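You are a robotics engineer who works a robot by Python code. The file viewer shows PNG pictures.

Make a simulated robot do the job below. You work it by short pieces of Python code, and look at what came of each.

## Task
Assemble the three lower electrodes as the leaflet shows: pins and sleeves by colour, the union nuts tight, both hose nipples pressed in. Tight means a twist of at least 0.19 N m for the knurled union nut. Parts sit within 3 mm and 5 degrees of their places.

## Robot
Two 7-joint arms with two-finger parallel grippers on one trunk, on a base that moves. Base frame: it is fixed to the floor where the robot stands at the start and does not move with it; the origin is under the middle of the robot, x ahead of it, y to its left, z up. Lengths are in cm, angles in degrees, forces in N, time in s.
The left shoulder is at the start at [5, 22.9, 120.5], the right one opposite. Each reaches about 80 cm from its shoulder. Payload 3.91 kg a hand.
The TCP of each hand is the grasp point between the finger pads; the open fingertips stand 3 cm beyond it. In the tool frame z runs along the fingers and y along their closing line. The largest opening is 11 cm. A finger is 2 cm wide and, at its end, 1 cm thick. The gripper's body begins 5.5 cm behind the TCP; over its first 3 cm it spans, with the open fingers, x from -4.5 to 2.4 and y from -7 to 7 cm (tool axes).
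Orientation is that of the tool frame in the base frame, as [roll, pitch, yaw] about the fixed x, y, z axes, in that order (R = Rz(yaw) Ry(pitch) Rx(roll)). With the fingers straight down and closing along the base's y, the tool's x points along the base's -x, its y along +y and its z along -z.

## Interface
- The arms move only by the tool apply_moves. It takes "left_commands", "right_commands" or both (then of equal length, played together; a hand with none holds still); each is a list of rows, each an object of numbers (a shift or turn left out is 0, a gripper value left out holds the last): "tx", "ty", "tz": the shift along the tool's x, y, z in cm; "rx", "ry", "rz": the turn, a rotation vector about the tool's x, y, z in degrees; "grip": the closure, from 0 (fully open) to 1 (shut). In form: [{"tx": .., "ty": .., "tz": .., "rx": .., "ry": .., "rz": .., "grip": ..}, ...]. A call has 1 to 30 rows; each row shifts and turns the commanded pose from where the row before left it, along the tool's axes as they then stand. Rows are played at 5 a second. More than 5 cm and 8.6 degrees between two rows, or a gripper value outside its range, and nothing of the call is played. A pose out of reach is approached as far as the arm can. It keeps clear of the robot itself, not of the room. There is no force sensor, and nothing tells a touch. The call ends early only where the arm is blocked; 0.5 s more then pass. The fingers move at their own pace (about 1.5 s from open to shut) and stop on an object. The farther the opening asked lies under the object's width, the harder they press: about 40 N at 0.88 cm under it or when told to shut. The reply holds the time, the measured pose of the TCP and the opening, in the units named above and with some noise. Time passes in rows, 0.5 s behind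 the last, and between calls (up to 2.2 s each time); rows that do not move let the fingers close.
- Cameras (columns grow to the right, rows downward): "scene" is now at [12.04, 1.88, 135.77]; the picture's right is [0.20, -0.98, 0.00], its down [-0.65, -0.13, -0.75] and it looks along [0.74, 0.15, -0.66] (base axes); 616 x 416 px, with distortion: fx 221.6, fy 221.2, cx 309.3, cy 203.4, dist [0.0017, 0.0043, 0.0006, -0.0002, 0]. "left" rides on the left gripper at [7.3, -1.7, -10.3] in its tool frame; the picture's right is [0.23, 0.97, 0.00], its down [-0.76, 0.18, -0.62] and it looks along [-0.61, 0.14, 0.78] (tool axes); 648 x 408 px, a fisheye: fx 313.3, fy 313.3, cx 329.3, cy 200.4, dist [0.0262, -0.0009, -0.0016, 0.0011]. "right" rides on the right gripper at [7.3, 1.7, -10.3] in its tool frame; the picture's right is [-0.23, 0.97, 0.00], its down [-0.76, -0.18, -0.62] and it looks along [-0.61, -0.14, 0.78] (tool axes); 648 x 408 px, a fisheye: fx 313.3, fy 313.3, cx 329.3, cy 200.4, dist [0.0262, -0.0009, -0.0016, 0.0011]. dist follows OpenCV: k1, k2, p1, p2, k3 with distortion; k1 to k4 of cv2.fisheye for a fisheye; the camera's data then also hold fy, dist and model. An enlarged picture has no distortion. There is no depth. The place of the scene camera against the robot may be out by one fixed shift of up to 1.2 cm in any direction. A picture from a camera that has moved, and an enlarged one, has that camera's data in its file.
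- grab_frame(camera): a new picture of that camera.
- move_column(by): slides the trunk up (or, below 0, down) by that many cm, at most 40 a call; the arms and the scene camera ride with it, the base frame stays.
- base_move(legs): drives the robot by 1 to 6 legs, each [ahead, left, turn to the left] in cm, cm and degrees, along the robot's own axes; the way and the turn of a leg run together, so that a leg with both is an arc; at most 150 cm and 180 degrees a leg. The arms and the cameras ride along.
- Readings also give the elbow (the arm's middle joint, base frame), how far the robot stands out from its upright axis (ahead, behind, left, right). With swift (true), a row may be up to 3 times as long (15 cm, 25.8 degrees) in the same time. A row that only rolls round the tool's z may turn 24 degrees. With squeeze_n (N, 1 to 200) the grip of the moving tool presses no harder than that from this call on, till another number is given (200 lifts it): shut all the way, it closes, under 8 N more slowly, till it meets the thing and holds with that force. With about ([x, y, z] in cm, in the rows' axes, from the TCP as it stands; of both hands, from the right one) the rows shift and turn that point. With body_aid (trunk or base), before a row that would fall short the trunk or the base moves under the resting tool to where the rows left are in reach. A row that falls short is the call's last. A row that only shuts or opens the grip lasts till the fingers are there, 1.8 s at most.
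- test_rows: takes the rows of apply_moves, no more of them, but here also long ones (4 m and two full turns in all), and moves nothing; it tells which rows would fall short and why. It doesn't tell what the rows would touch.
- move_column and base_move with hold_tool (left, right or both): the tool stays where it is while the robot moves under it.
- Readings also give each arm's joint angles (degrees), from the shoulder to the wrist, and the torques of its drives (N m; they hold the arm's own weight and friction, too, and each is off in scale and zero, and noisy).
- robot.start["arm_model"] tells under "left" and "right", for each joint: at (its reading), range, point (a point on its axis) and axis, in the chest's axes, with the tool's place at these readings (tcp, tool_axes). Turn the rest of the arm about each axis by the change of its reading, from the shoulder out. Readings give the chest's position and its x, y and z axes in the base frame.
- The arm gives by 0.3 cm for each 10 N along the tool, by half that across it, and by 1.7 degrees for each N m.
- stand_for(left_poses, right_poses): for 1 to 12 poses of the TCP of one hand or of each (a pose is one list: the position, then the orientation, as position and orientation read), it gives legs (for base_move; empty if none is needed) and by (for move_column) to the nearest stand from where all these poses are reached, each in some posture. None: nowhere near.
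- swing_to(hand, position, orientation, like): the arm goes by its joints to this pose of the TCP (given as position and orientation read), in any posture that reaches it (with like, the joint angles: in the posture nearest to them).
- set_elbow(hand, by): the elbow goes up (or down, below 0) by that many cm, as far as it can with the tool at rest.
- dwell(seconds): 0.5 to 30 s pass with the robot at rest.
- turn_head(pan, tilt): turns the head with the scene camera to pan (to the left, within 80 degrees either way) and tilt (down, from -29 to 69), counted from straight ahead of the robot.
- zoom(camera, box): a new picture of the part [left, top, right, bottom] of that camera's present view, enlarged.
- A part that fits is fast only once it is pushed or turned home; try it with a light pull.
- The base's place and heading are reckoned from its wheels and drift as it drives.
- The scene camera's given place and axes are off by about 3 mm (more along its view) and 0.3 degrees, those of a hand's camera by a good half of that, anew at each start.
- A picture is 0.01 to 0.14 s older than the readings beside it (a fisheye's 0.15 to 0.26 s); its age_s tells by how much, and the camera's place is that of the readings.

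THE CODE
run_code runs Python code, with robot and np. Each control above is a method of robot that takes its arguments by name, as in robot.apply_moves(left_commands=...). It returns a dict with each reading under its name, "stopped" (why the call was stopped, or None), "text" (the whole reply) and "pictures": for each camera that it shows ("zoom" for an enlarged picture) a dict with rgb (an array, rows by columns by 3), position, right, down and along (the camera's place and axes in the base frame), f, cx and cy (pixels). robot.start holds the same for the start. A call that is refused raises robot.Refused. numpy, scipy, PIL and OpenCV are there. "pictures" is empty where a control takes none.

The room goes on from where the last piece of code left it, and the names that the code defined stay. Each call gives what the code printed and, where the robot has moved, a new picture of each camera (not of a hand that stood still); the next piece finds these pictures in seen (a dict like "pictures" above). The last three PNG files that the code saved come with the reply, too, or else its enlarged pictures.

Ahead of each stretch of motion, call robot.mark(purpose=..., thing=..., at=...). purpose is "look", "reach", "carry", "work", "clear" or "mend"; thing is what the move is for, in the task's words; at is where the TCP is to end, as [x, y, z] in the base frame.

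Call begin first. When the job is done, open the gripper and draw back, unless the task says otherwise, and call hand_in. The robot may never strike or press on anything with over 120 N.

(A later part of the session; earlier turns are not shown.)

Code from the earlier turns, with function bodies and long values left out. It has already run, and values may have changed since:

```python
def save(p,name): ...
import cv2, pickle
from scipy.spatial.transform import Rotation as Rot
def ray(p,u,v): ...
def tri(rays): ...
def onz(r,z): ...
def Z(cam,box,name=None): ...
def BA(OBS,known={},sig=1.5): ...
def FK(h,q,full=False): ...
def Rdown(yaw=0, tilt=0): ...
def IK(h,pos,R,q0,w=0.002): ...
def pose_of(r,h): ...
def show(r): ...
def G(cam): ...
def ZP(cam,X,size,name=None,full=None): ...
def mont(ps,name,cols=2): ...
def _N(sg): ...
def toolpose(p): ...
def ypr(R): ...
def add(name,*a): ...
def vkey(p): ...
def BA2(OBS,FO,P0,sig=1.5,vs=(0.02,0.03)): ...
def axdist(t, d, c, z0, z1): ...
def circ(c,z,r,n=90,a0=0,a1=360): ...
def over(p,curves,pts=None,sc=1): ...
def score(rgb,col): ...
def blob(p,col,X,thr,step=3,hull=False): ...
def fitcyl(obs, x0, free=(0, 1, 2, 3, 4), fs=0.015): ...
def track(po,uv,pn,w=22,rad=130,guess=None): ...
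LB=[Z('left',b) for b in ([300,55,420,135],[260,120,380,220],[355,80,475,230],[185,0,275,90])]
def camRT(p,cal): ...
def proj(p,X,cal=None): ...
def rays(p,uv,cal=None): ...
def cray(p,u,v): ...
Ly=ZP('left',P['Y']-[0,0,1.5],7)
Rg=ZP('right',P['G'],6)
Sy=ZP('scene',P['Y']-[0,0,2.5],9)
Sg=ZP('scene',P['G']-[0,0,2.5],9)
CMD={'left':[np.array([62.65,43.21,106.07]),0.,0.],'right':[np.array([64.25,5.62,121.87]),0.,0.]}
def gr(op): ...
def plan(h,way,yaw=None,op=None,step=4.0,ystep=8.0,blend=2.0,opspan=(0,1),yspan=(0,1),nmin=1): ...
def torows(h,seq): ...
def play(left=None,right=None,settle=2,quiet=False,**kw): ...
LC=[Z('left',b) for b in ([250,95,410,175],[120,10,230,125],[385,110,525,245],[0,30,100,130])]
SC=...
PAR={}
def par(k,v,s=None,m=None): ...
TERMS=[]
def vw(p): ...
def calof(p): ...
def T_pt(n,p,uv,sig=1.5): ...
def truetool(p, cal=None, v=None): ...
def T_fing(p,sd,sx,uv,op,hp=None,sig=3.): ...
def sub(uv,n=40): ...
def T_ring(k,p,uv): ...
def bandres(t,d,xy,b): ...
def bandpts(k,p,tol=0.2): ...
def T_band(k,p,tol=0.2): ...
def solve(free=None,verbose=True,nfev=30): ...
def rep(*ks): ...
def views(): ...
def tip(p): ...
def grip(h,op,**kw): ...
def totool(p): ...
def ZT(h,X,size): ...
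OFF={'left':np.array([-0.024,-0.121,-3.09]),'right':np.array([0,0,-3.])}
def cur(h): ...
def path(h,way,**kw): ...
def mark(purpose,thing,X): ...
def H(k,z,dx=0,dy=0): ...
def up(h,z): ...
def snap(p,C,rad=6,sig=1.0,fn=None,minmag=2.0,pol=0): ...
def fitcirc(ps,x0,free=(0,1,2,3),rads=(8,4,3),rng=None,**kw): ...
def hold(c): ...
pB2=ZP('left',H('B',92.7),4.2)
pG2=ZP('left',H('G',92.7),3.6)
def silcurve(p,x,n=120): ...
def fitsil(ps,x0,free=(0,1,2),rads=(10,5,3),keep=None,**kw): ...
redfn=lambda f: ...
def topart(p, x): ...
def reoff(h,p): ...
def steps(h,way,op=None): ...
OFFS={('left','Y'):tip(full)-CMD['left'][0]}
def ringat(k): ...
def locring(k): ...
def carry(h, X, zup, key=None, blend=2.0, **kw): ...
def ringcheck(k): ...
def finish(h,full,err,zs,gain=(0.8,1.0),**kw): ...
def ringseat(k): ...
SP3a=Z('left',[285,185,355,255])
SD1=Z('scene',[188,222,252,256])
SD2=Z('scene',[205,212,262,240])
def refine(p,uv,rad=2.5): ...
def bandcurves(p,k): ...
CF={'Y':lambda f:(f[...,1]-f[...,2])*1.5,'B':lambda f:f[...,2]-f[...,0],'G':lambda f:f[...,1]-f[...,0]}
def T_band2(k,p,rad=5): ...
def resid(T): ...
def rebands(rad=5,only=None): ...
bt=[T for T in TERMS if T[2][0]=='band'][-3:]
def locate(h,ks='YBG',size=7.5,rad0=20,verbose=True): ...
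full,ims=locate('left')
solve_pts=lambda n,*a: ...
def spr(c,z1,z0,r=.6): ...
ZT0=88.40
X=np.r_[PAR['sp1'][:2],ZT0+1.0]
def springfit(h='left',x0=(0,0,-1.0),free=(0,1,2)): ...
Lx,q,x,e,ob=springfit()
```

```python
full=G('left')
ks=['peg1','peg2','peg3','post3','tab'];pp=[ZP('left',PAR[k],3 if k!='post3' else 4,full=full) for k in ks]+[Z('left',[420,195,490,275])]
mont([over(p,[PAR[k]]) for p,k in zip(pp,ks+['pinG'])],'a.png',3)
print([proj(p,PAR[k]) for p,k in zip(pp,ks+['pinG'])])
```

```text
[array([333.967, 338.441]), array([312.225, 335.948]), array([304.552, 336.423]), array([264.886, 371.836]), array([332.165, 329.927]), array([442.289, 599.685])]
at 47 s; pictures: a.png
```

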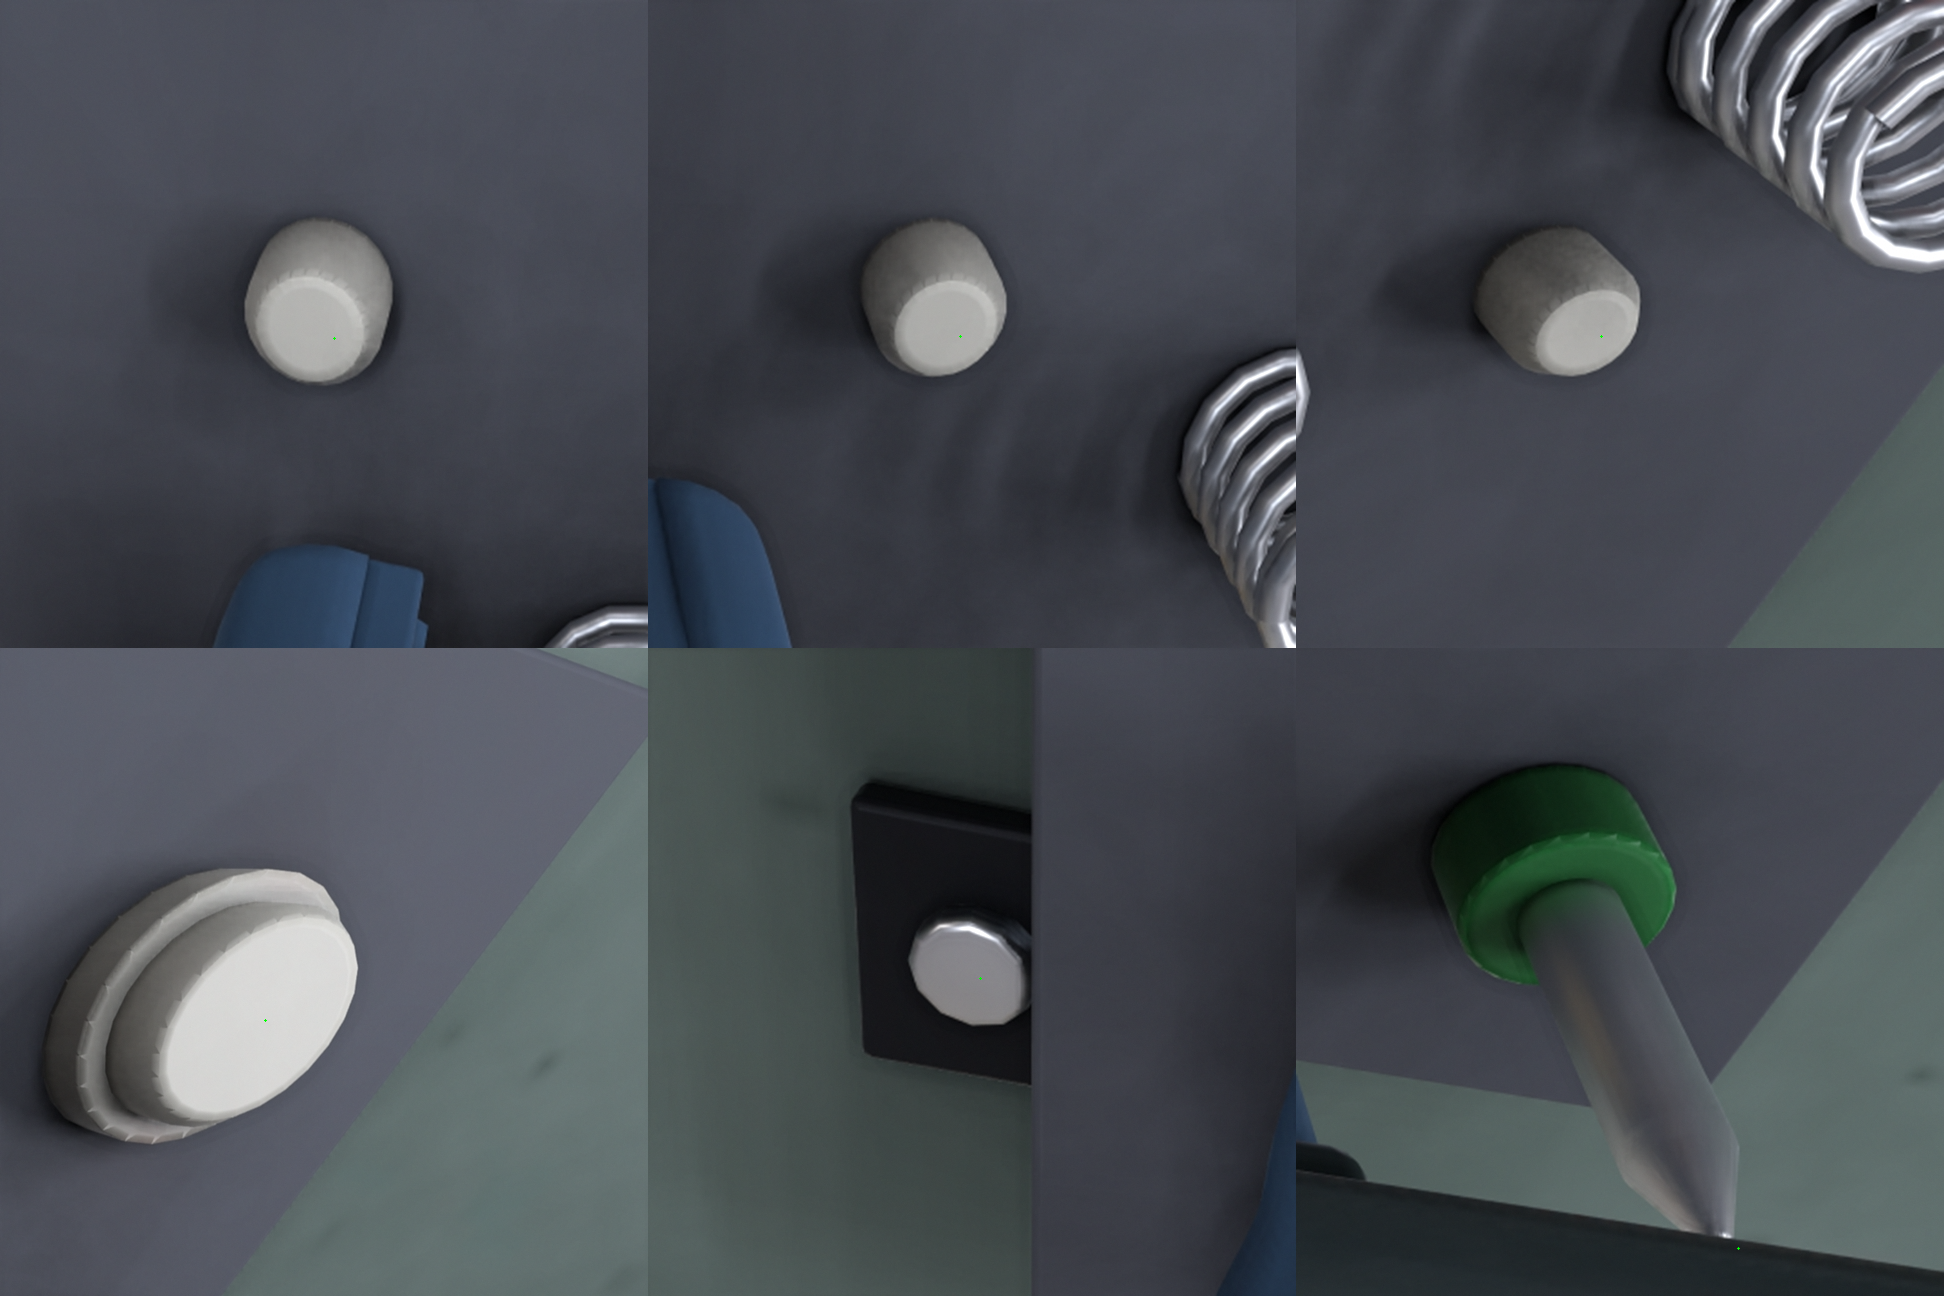

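```python
for k,p,uv in zip(ks+['pinG'],pp,[(311,332),(298,330),(291,334),(258,369),(318,328),(430,591)]): T_pt(k,p,uv,2.)
solve([vkey(full),'peg1','peg2','peg3','post3','tab','pinG']);rep(vkey(full),'peg1','peg2','peg3','post3','tab','pinG');print(tip(full),cur('left'))
clipf=lambda f:np.minimum(f.mean(2),75)
xs,e,ob=fitsil([Lx],[*(tip(full)[:2]+[.14,.04]),88.45,1.9,.68],free=(0,1,3,4),rads=(14,6,4),fn=clipf,pol=-1,minmag=4);print(xs,e,xs[:3]-tip(full))
xg,e,ob2=fitsil([pp[5]],[74.33,54.66,88.4,.8,.75],free=(0,1,3,4),rads=(14,6,4),fn=CF['G'],pol=-1,minmag=3);print(xg,e)
mont([over(Lx,[circ(xs,xs[2],xs[4]),circ(xs,xs[2]+xs[3],xs[4])],ob[0][1]),over(pp[5],[circ(xg,xg[2],xg[4]),circ(xg,xg[2]+xg[3],xg[4]),circ(xg,xg[2]+xg[3],.36),circ(xg,91.9,.36)],ob2[0][1])],'a.png')
```

```text
its 5 median |r| 0.2790388931947897
('left', 63.6, 44.27, 102.64) [ 0.09   0.016  0.028 -0.008  0.021  0.016] +- [0.021 0.019 0.029 0.057 0.056 0.052]
peg1 [68.732 43.7   89.051] +- [0.034 0.015 0.066]
peg2 [68.769 49.226 88.93 ] +- [0.052 0.041 0.112]
peg3 [68.7   54.658 89.065] +- [0.023 0.019 0.032]
post3 [62.567 54.588 89.788] +- [0.02  0.043 0.051]
tab [74.435 39.475 85.67 ] +- [0.029 0.018 0.041]
pinG [74.334 54.712 92.514] +- [0.09  0.083 0.09 ]
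[70.889 45.97  89.299] [70.952 45.999 89.4  ]
[70.932 45.99  88.45   1.851  0.675] 0.004410492901523233 [ 0.044  0.019 -0.849]
[74.399 54.684 88.4    0.81   0.842] 0.0026741471032893926
at 47 s; pictures: a.png
```

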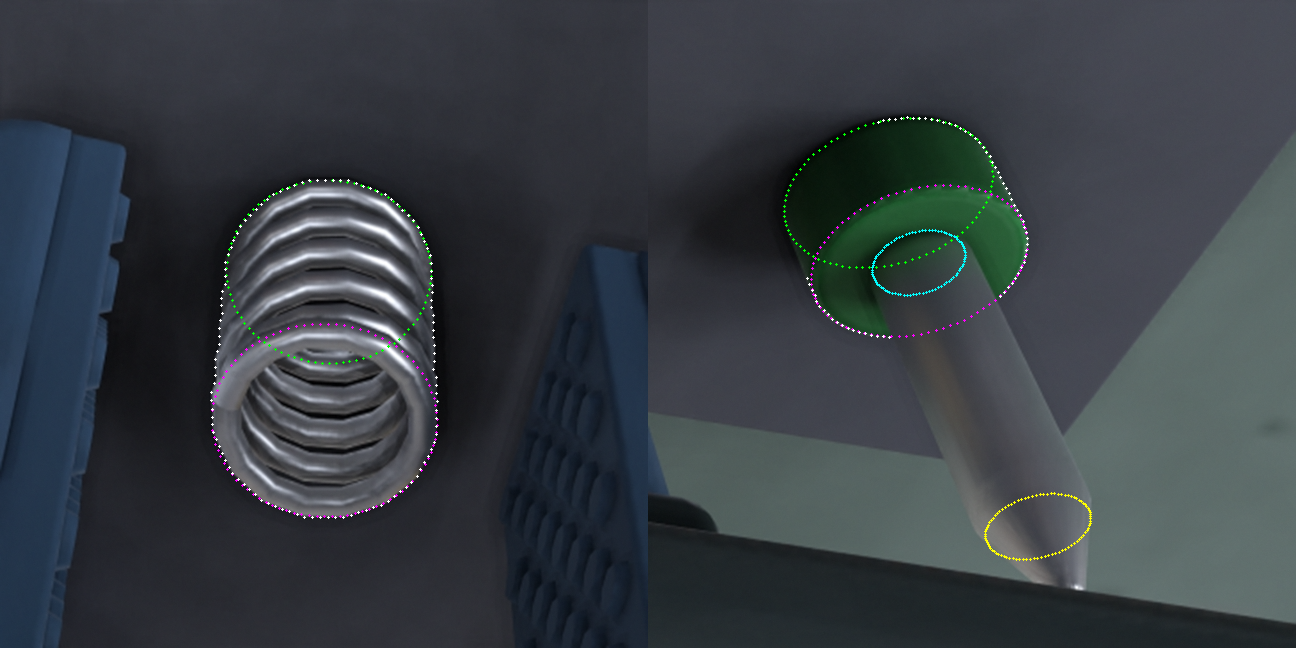

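```python
OFFS['left','tray2']=tip(full)-CMD['left'][0];OFF['left']=OFFS['left','tray2'].copy()
def springfit(x0=(0,0,-.85),free=(0,1,2),rads=(16,6,4)):
    Lx=ZT('left',[0,0,0],4);q=totool(Lx)
    x,e,ob=fitsil([q],[*x0,1.85,.675],free=free,rads=rads,fn=clipf,pol=-1,minmag=4);print('spring in hand',x,round(e,4),len(ob[0][1]));return Lx,q,x,e,ob
r=grip('left',0,squeeze_n=8,settle=1,quiet=True);print(r['left_opening'])
L0,q,xs,e,ob=springfit((.04,0,-.85));L0,q,xs,e,ob=springfit((.04,0,-.85),free=(0,1))
im0=over(q,[circ(xs,xs[2],xs[4]),circ(xs,xs[2]+xs[3],xs[4])],ob[0][1])
mark('carry','spring',H('G',93.8))
r=play(carry('left',H('G',94.65,-xs[0],-xs[1]),97,'G'),settle=4)
full,ims=locate('left')
def springchk(k):
    Lx=ZT('left',[0,0,0],4);q=totool(Lx);q0=totool(L0)
    u0=proj(q0,[xs[0],xs[1],xs[2]+1.85]);g=proj(q,[xs[0],xs[1],xs[2]+1.85]);u,sc=track(q0,u0,q,w=100,rad=25,guess=g)
    X=topart(full,xs);print('slip px',u-g,round(float(sc),2),'bottom',X,'err',X[:2]-PAR['h'+k])
    mont([im0,over(Lx,[circ(PAR['h'+k],93.36,.82),circ(X,X[2],.675)]),Lx],'a.png',3);return X[:2]-PAR['h'+k]
err=springchk('G')
```

```text
1.32
spring in hand [ 0.037 -0.005 -0.925  1.85   0.675] 0.0043 85
spring in hand [-0.006 -0.018 -0.85   1.85   0.675] 0.0053 85
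left t 53.5 cmd [61.778  6.671 97.676] 0.0 read [61.46, 6.84, 97.78] [-179.9, -0.3, 179.6] cam [61.516  6.615 97.75 ] [-0.11 -0.03 -0.35] open 1.32 q [92.1, -0.2, -97.0, 91.0, 92.1, -82.9, 90.7] tq [13.16, 1.66, 5.86, 0.18, -0.05, 0.03, -0.03] chest [24.03, 15.76, 119.49]
tip [61.472  6.7   94.745] expected [61.518  6.751 94.65 ] diff [-0.045 -0.051  0.095] tilt [-0.09  0.   -0.32] [('Y', 50, 0.003), ('B', 50, 0.004), ('G', 50, 0.003)]
slip px [-0.812  0.201] 0.66 bottom [61.467  6.68  93.895] err [-0.046 -0.053]
at 54 s; pictures: scene, left, a.png
```

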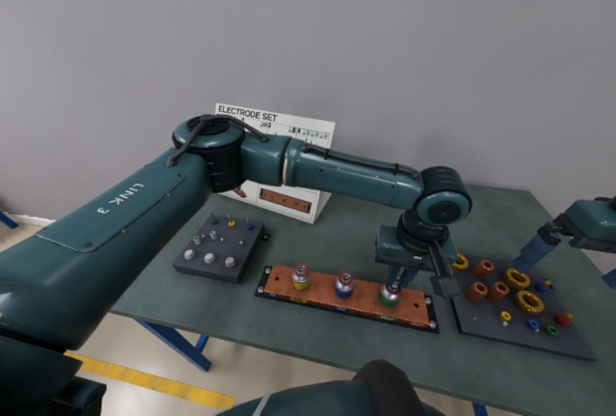

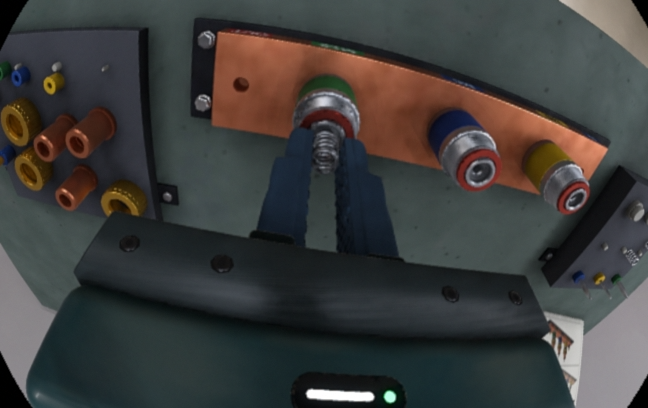

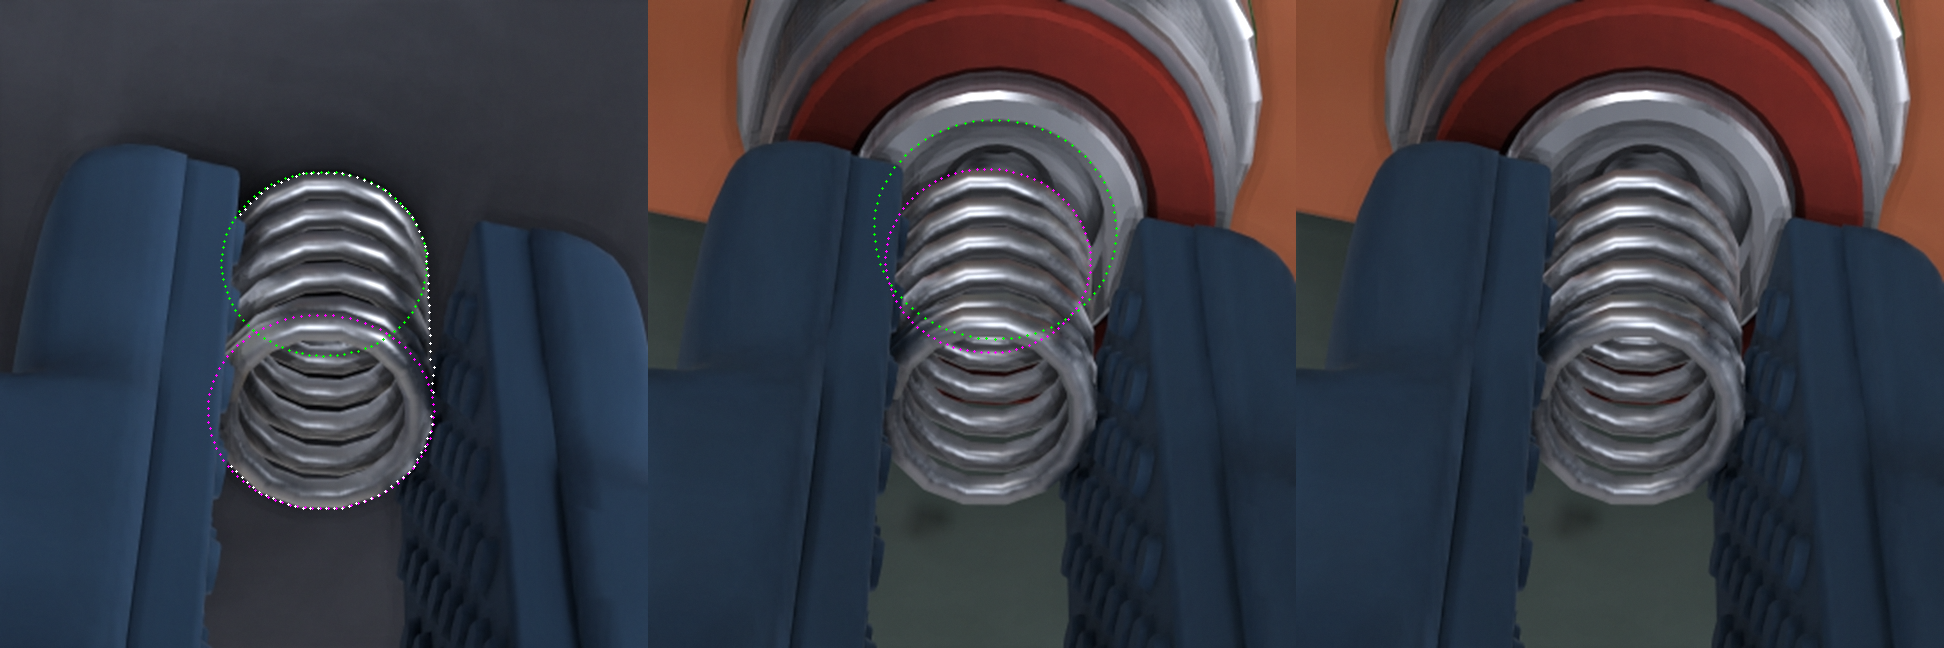

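```python
r=finish('left',full,[-.025,-.045],[94.55,94.3,94.05,93.86],gain=(.8,.7))
full,ims=locate('left');err=springchk('G')
```

```text
left t 54.8 cmd [61.798  6.703 96.791] 0.0 read [61.57, 6.73, 96.88] [-179.9, -0.3, 179.6] cam [61.531  6.657 96.937] [-0.08  0.09 -0.22] open 1.32 q [91.3, -0.3, -97.6, 90.8, 91.3, -82.3, 90.7] tq [13.26, 0.57, 5.7, 0.32, -0.11, 0.02, -0.04] chest [24.03, 15.76, 119.49]
tip [61.465  6.702 93.914] expected [61.492  6.731 93.86 ] diff [-0.028 -0.029  0.054] tilt [-0.08  0.11 -0.31] [('Y', 50, 0.005), ('B', 50, 0.004), ('G', 50, 0.004)]
slip px [-0.566  0.222] 0.69 bottom [61.457  6.683 93.064] err [-0.055 -0.05 ]
at 55 s; pictures: scene, left, a.png
```

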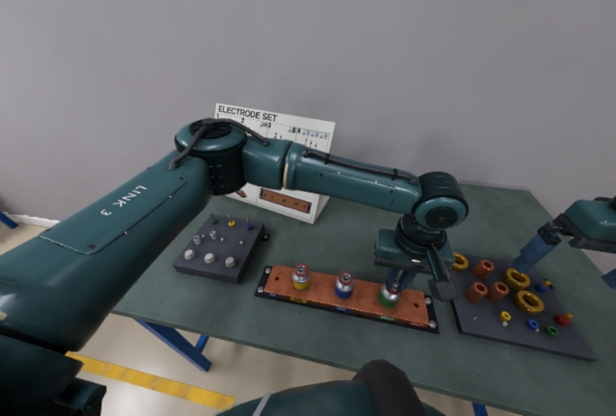

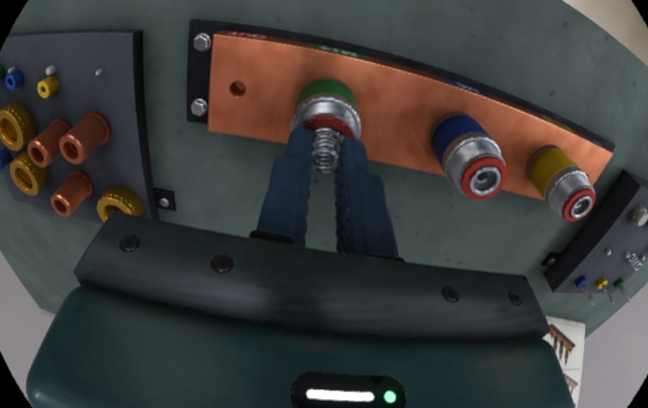

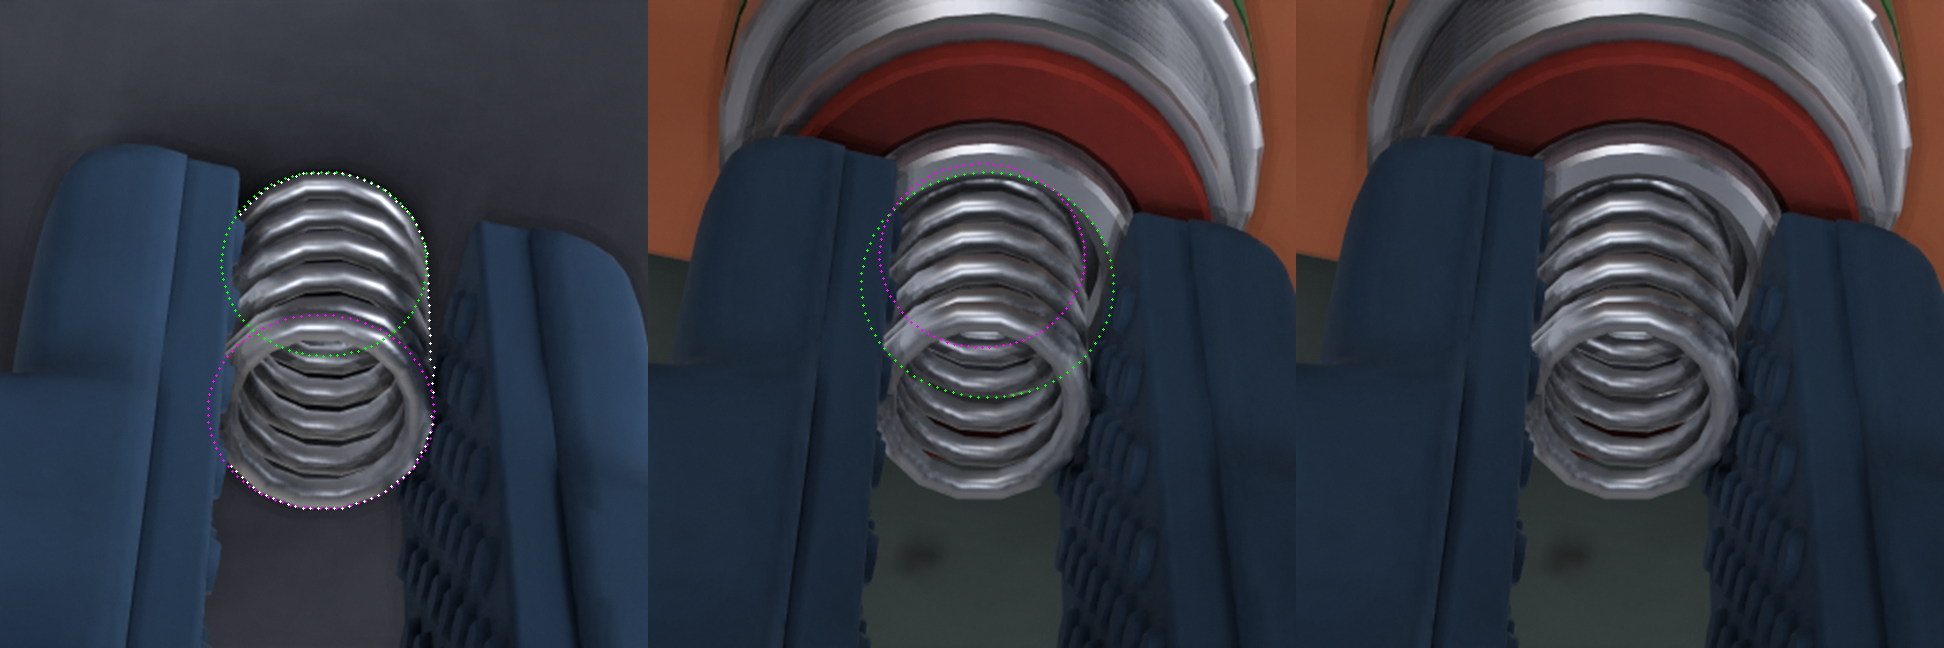

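```python
def springseat(k):
    full,ims=locate('left');OFFS['left',k]=tip(full)-CMD['left'][0];OFF['left']=OFFS['left',k].copy()
    p=ZP('left',H(k,93.9),4,full=full);c=PAR['h'+k]
    return over(p,[circ(c,94.76,.675,50),circ(c,94.76,.53,40),circ(c,93.36,.82,50)]),p
mark('clear','spring',H('G',93.9))
r=grip('left',2.7,settle=1)
a,b=springseat('G');mont([a,b],'a.png')
```

```text
left t 55.6 cmd [61.798  6.703 96.791] 0.0 read [61.57, 6.7, 96.77] [-179.9, -0.3, 179.6] cam [61.595  6.742 96.742] [-0.06  0.13 -0.29] open 2.72 q [91.2, -0.3, -97.7, 90.7, 91.2, -82.2, 90.6] tq [12.99, 1.48, 5.83, 0.23, -0.08, 0.02, -0.03] chest [24.03, 15.76, 119.49]
tip [61.575  6.718 93.788] expected [61.492  6.731 93.86 ] diff [ 0.083 -0.013 -0.072] tilt [-0.05  0.12 -0.31] [('Y', 50, 0.003), ('B', 50, 0.004), ('G', 50, 0.003)]
at 56 s; pictures: scene, left, a.png
```

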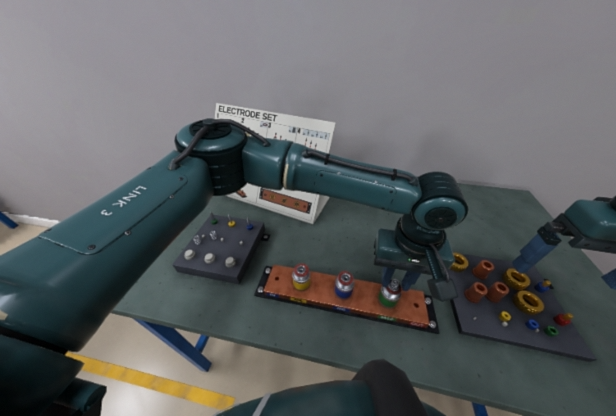

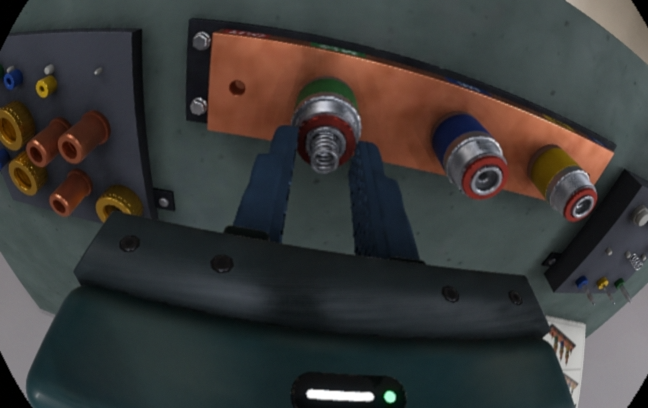

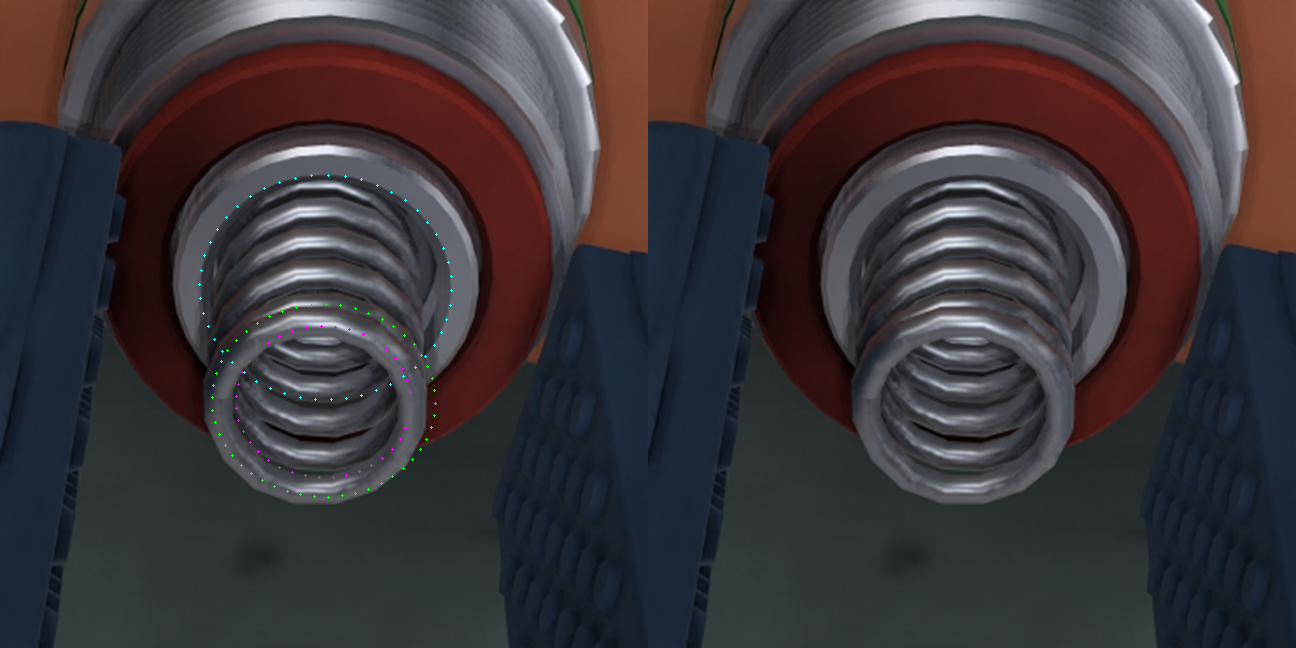

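```python
X=np.r_[PAR['sp2'][:2]+[-.02,0],ZT0+.95];mark('reach','spring',X)
r=play(carry('left',X,96.8,'tray2',blend=2.0),settle=3)
Lx,q,x,e,ob=springfit((0,0,-.9),rads=(25,10,4))
mont([over(q,[circ(x,x[2],x[4]),circ(x,x[2]+x[3],x[4])],ob[0][1]),Lx],'a.png')
PY1=ZP('left',[74.39,49.21,90],5);PG1=ZP('left',[74.39,54.68,90],5);mont([PY1,PG1],'b.png')
```

```text
left t 60.5 cmd [69.326 51.885 92.491] 0.0 read [69.13, 51.94, 92.42] [-179.9, -0.3, 179.6] cam [69.23  51.817 92.443] [-0.08  0.12 -0.39] open 2.72 q [85.5, 65.5, -100.0, 97.7, 86.3, -76.4, 32.5] tq [11.22, 2.21, 5.66, 0.57, -0.04, 0.0, -0.02] chest [24.09, 15.88, 120.14]
spring in hand [-0.018 -0.014 -0.999  1.85   0.675] 0.0038 120
at 61 s; pictures: scene, left, a.png, b.png
```

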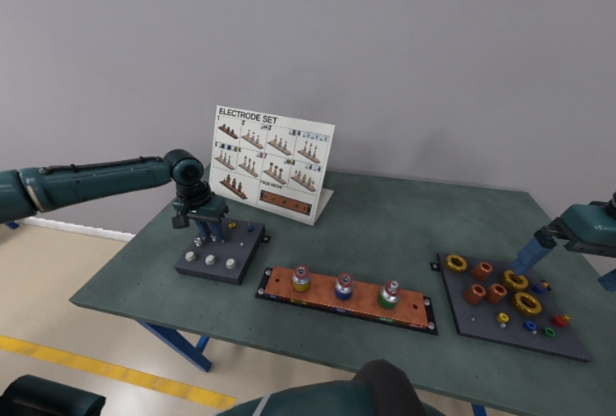

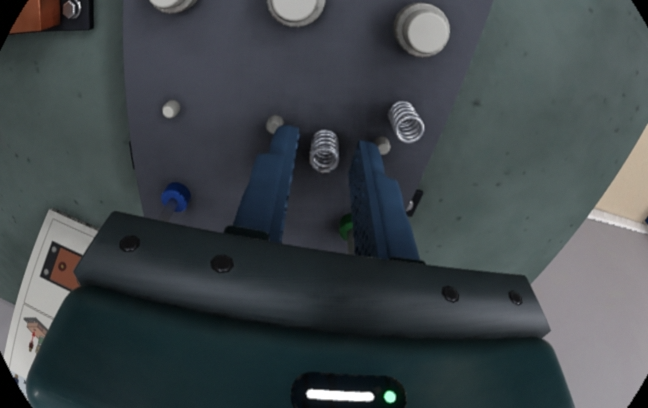

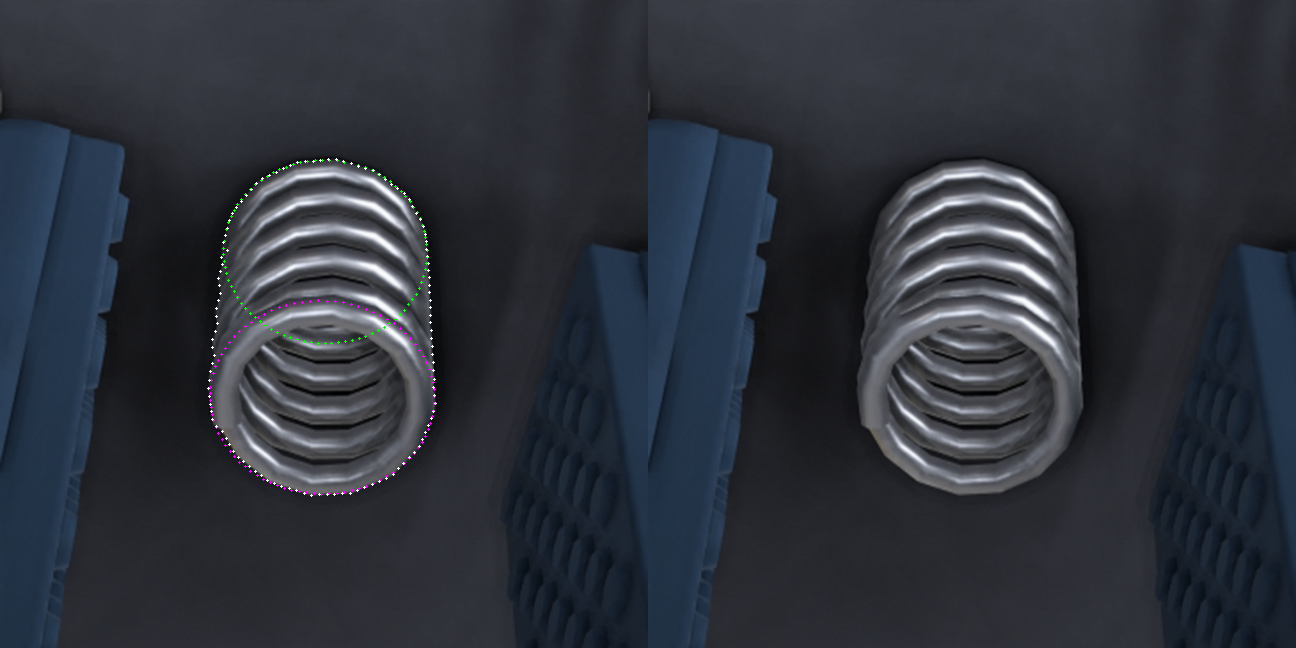

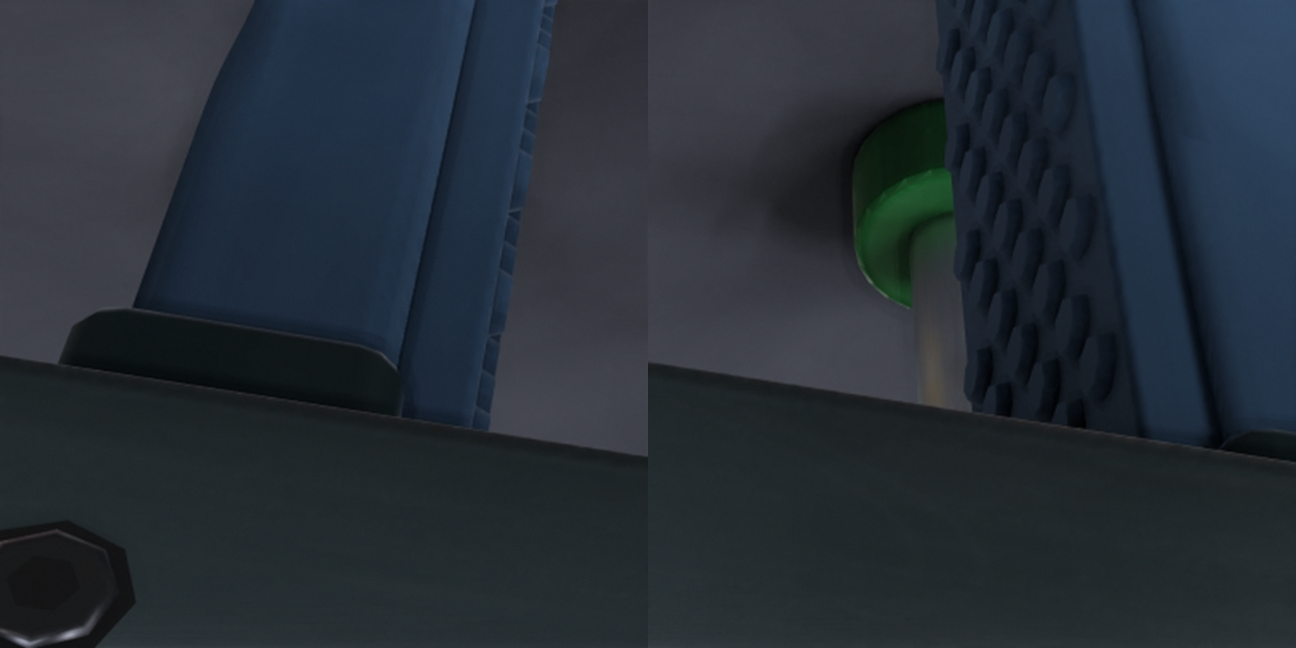

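```python
def springcarry(k,x):
    global L0,xs,im0,full,err
    r=grip('left',0,squeeze_n=8,settle=1,quiet=True);print(r['left_opening'])
    L0,q,xs,e,ob=springfit(x[:3],rads=(10,4))
    im0=over(q,[circ(xs,xs[2],xs[4]),circ(xs,xs[2]+xs[3],xs[4])],ob[0][1])
    mark('carry','spring',H(k,92.95-xs[2]))
    r=play(carry('left',H(k,93.75-xs[2],-xs[0],-xs[1]),97,k),settle=5)
    full,ims=locate('left');err=springchk(k)
springcarry('B',x)
```

```text
1.34
spring in hand [-0.002  0.006 -1.067  1.85   0.675] 0.0043 81
left t 66.6 cmd [61.741 16.203 97.847] 0.0 read [61.66, 16.2, 97.83] [-179.9, -0.3, 179.6] cam [61.526 16.183 97.715] [-0.14  0.09 -0.42] open 1.34 q [91.7, 17.3, -97.6, 106.6, 89.6, -82.7, 89.0] tq [13.12, 1.33, 5.67, 0.35, -0.06, 0.03, -0.05] chest [24.16, 15.76, 120.07]
tip [61.587 16.214 94.842] expected [61.491 16.213 94.817] diff [0.096 0.001 0.025] tilt [-0.14  0.05 -0.33] [('Y', 50, 0.003), ('B', 50, 0.003), ('G', 50, 0.004)]
slip px [-1.333 -0.159] 0.73 bottom [61.584 16.218 93.775] err [ 0.095 -0.002]
at 67 s; pictures: scene, left, a.png
```

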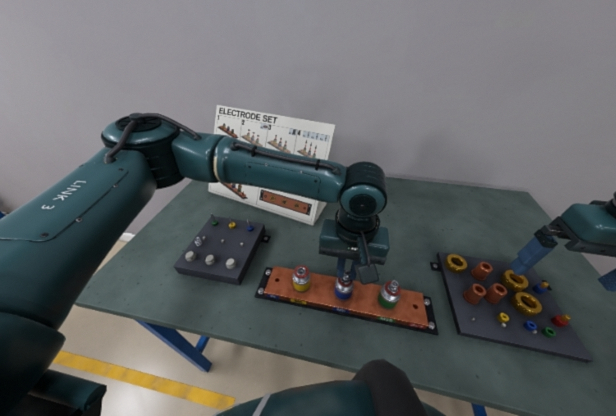

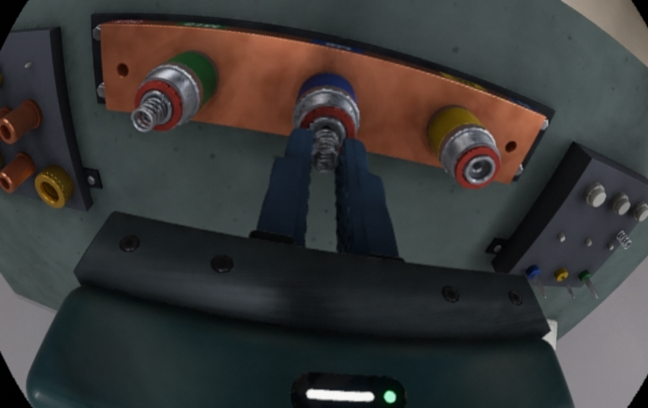

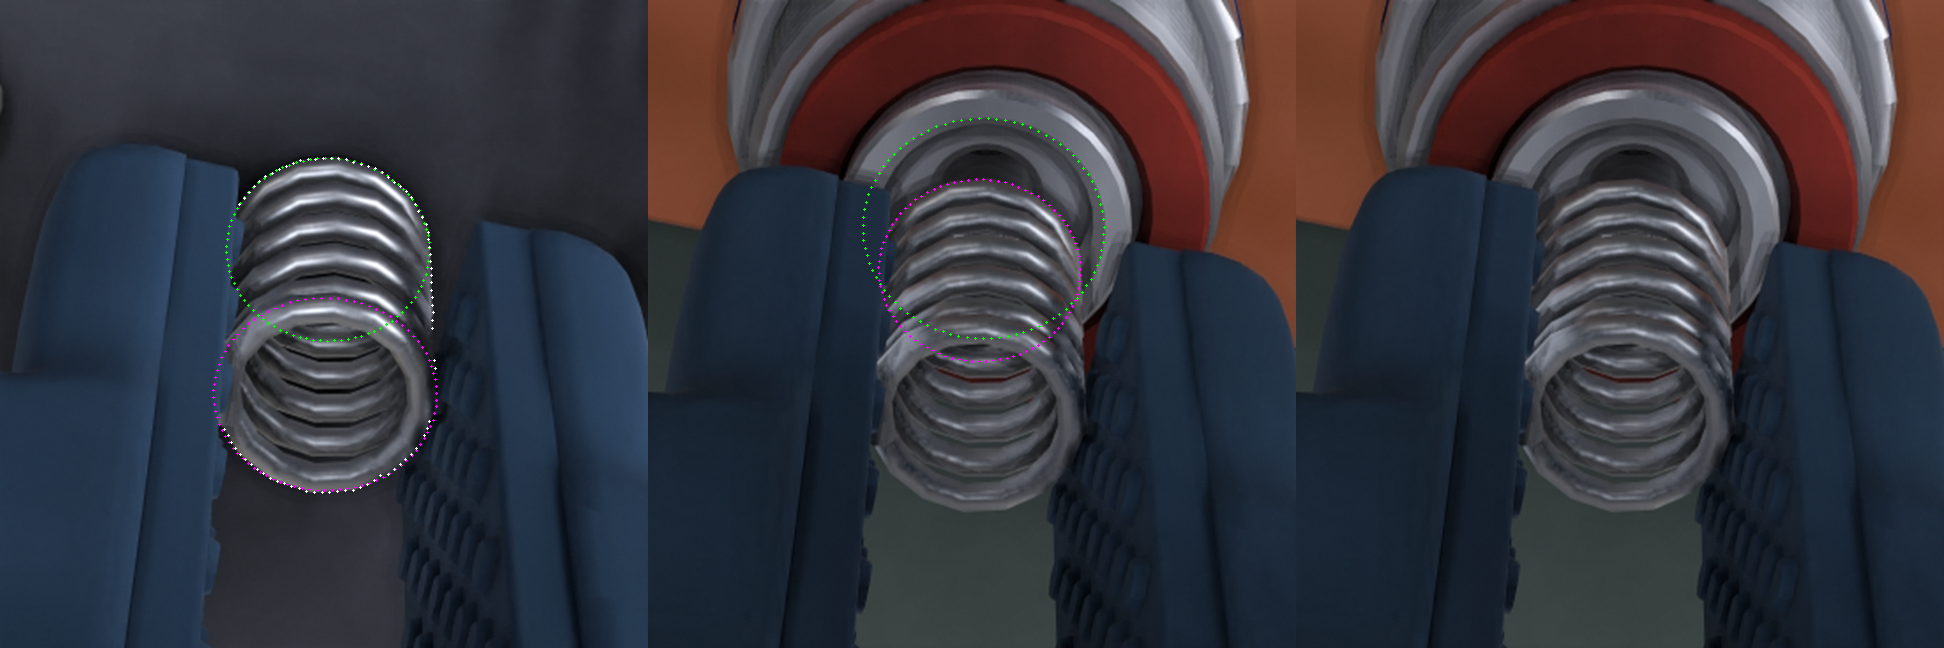

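```python
r=finish('left',full,[.075,0],[94.7,94.45,94.2,94.0],gain=(.9,.7))
full,ims=locate('left');err=springchk('B')
```

```text
left t 67.9 cmd [61.673 16.203 97.005] 0.0 read [61.46, 16.28, 97.06] [-179.9, -0.3, 179.6] cam [61.407 16.189 97.131] [-0.08  0.13 -0.38] open 1.34 q [91.4, 17.2, -99.0, 106.8, 88.8, -81.4, 89.4] tq [12.87, 1.36, 5.78, 0.42, -0.04, 0.02, -0.02] chest [24.08, 15.84, 120.15]
tip [61.435 16.224 94.07 ] expected [61.519 16.214 94.   ] diff [-0.084  0.01   0.07 ] tilt [-0.08  0.11 -0.32] [('Y', 50, 0.004), ('B', 50, 0.004), ('G', 50, 0.003)]
slip px [-1.204 -0.595] 0.79 bottom [61.431 16.229 93.003] err [-0.058  0.009]
at 68 s; pictures: scene, left, a.png
```

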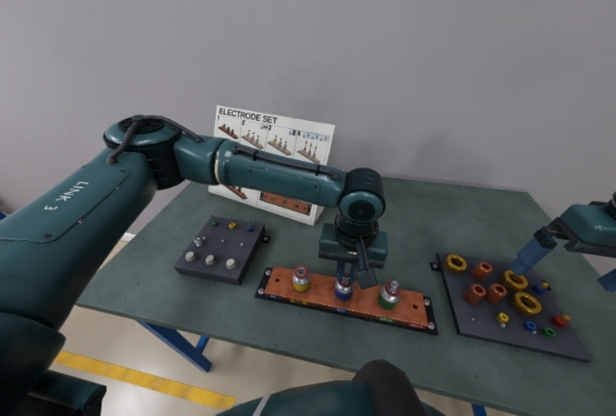

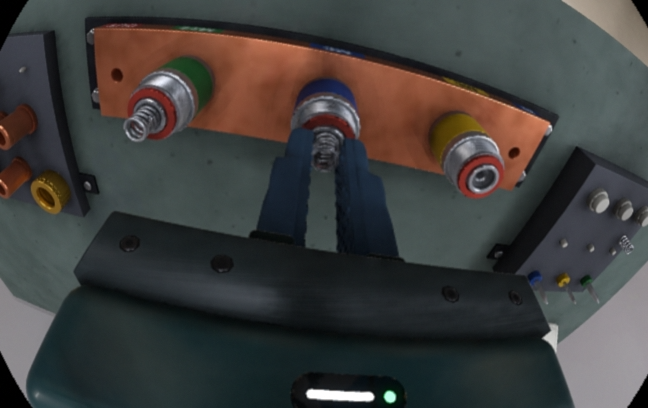

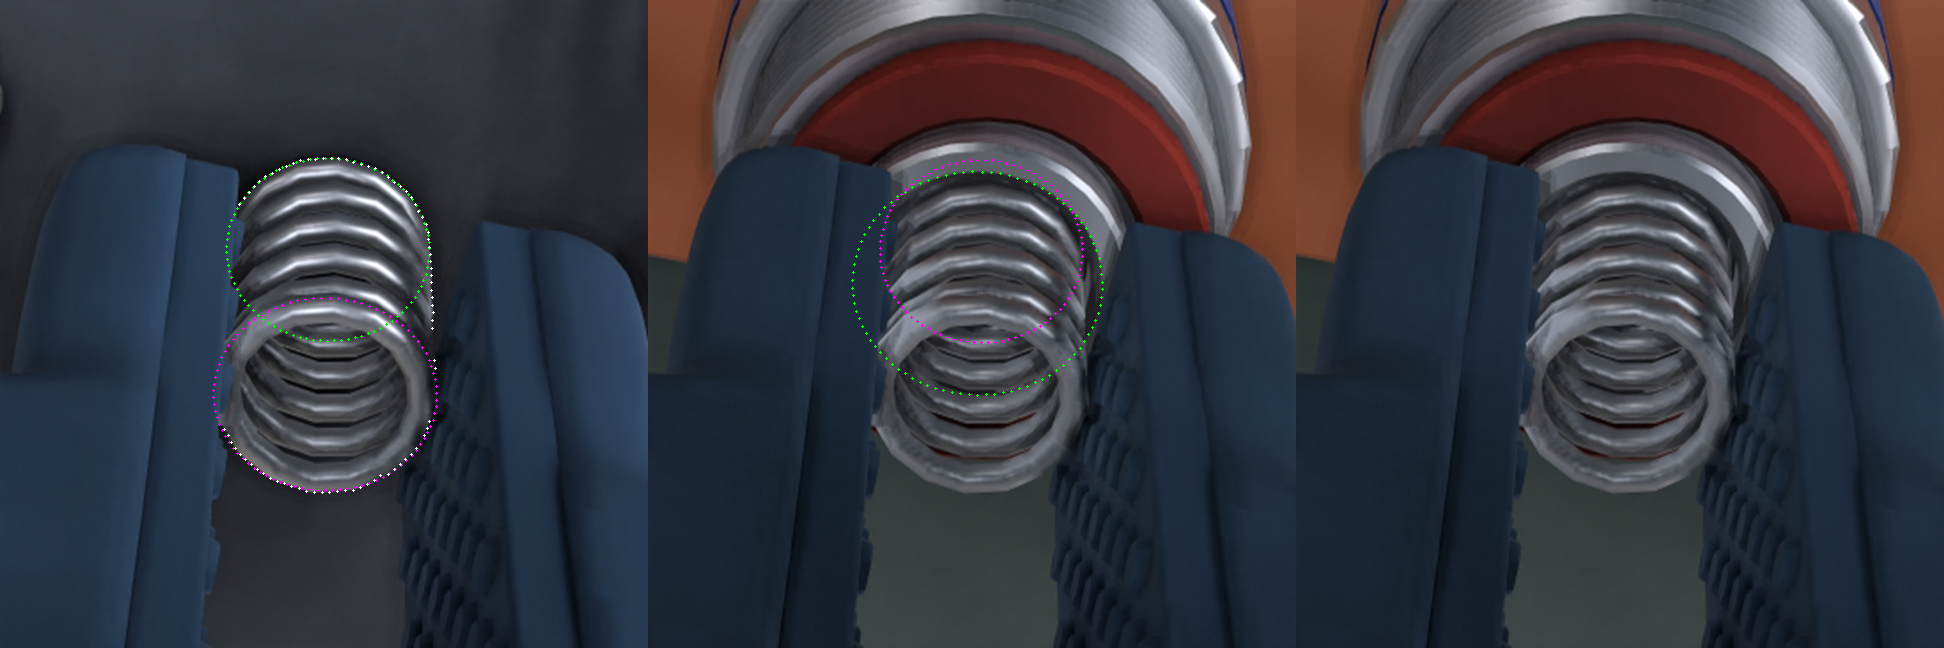

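```python
mark('clear','spring',H('B',94))
r=grip('left',2.7,settle=1)
a,b=springseat('B');mont([a,b],'a.png')
X=np.r_[PAR['sp3'][:2],ZT0+.9];mark('reach','spring',X)
r=play(carry('left',X,96.8,'tray2',blend=2.0),settle=3)
Lx,q,x,e,ob=springfit((0,0,-.9),rads=(25,10,4))
mont([over(q,[circ(x,x[2],x[4]),circ(x,x[2]+x[3],x[4])],ob[0][1]),Lx],'b.png')
```

```text
left t 68.7 cmd [61.673 16.203 97.005] 0.0 read [61.46, 16.28, 97.06] [-179.9, -0.3, 179.6] cam [61.416 16.19  97.13 ] [-0.07  0.14 -0.37] open 2.71 q [91.4, 17.2, -99.0, 106.8, 88.8, -81.4, 89.3] tq [12.82, 0.55, 5.69, 0.34, -0.07, 0.03, -0.03] chest [24.08, 15.84, 120.15]
tip [61.436 16.24  94.066] expected [61.519 16.214 94.   ] diff [-0.083  0.026  0.066] tilt [-0.09  0.12 -0.32] [('Y', 50, 0.004), ('B', 50, 0.004), ('G', 50, 0.004)]
left t 73.2 cmd [66.9   55.221 92.441] 0.0 read [66.81, 55.25, 92.35] [-179.9, -0.3, 179.6] cam [66.788 55.179 92.431] [-0.04  0.22 -0.27] open 2.71 q [89.5, 72.0, -104.6, 100.6, 87.1, -75.2, 28.7] tq [9.18, 1.45, 5.61, 0.56, -0.08, 0.0, -0.02] chest [24.19, 15.89, 119.77]
Traceback (most recent call last):
  File "code47", line 5, in springfit
    x,e,ob=fitsil([q],[*x0,1.85,.675],free=free,rads=rads,fn=clipf,pol=-1,minmag=4);print('spring in hand',x,round(e,4),len(ob[0][1]));return Lx,q,x,e,ob
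           ~~~~~~^^^^^^^^^^^^^^^^^^^^^^^^^^^^^^^^^^^^^^^^^^^^^^^^^^^^^^^^^^^^^^^^^^
  File "code31", line 13, in fitsil
    x,e=fitcyl([o for o in ob if len(o[1])],x,free=free,fs=.01)
        ~~~~~~^^^^^^^^^^^^^^^^^^^^^^^^^^^^^^^^^^^^^^^^^^^^^^^^^
  File "code20", line 46, in fitcyl
    s=least_squares(f,x0[free],loss='cauchy',f_scale=fs);x=x0.copy();x[free]=s.x
  File "code20", line 45, in f
    return np.concatenate([axdist(t,d,x[:2],x[2],x[2]+x[3])-x[4] for t,d in RR])
           ~~~~~~~~~~~~~~^^^^^^^^^^^^^^^^^^^^^^^^^^^^^^^^^^^^^^^^^^^^^^^^^^^^^^^
ValueError: need at least one array to concatenate
at 73 s; pictures: scene, left, a.png
```

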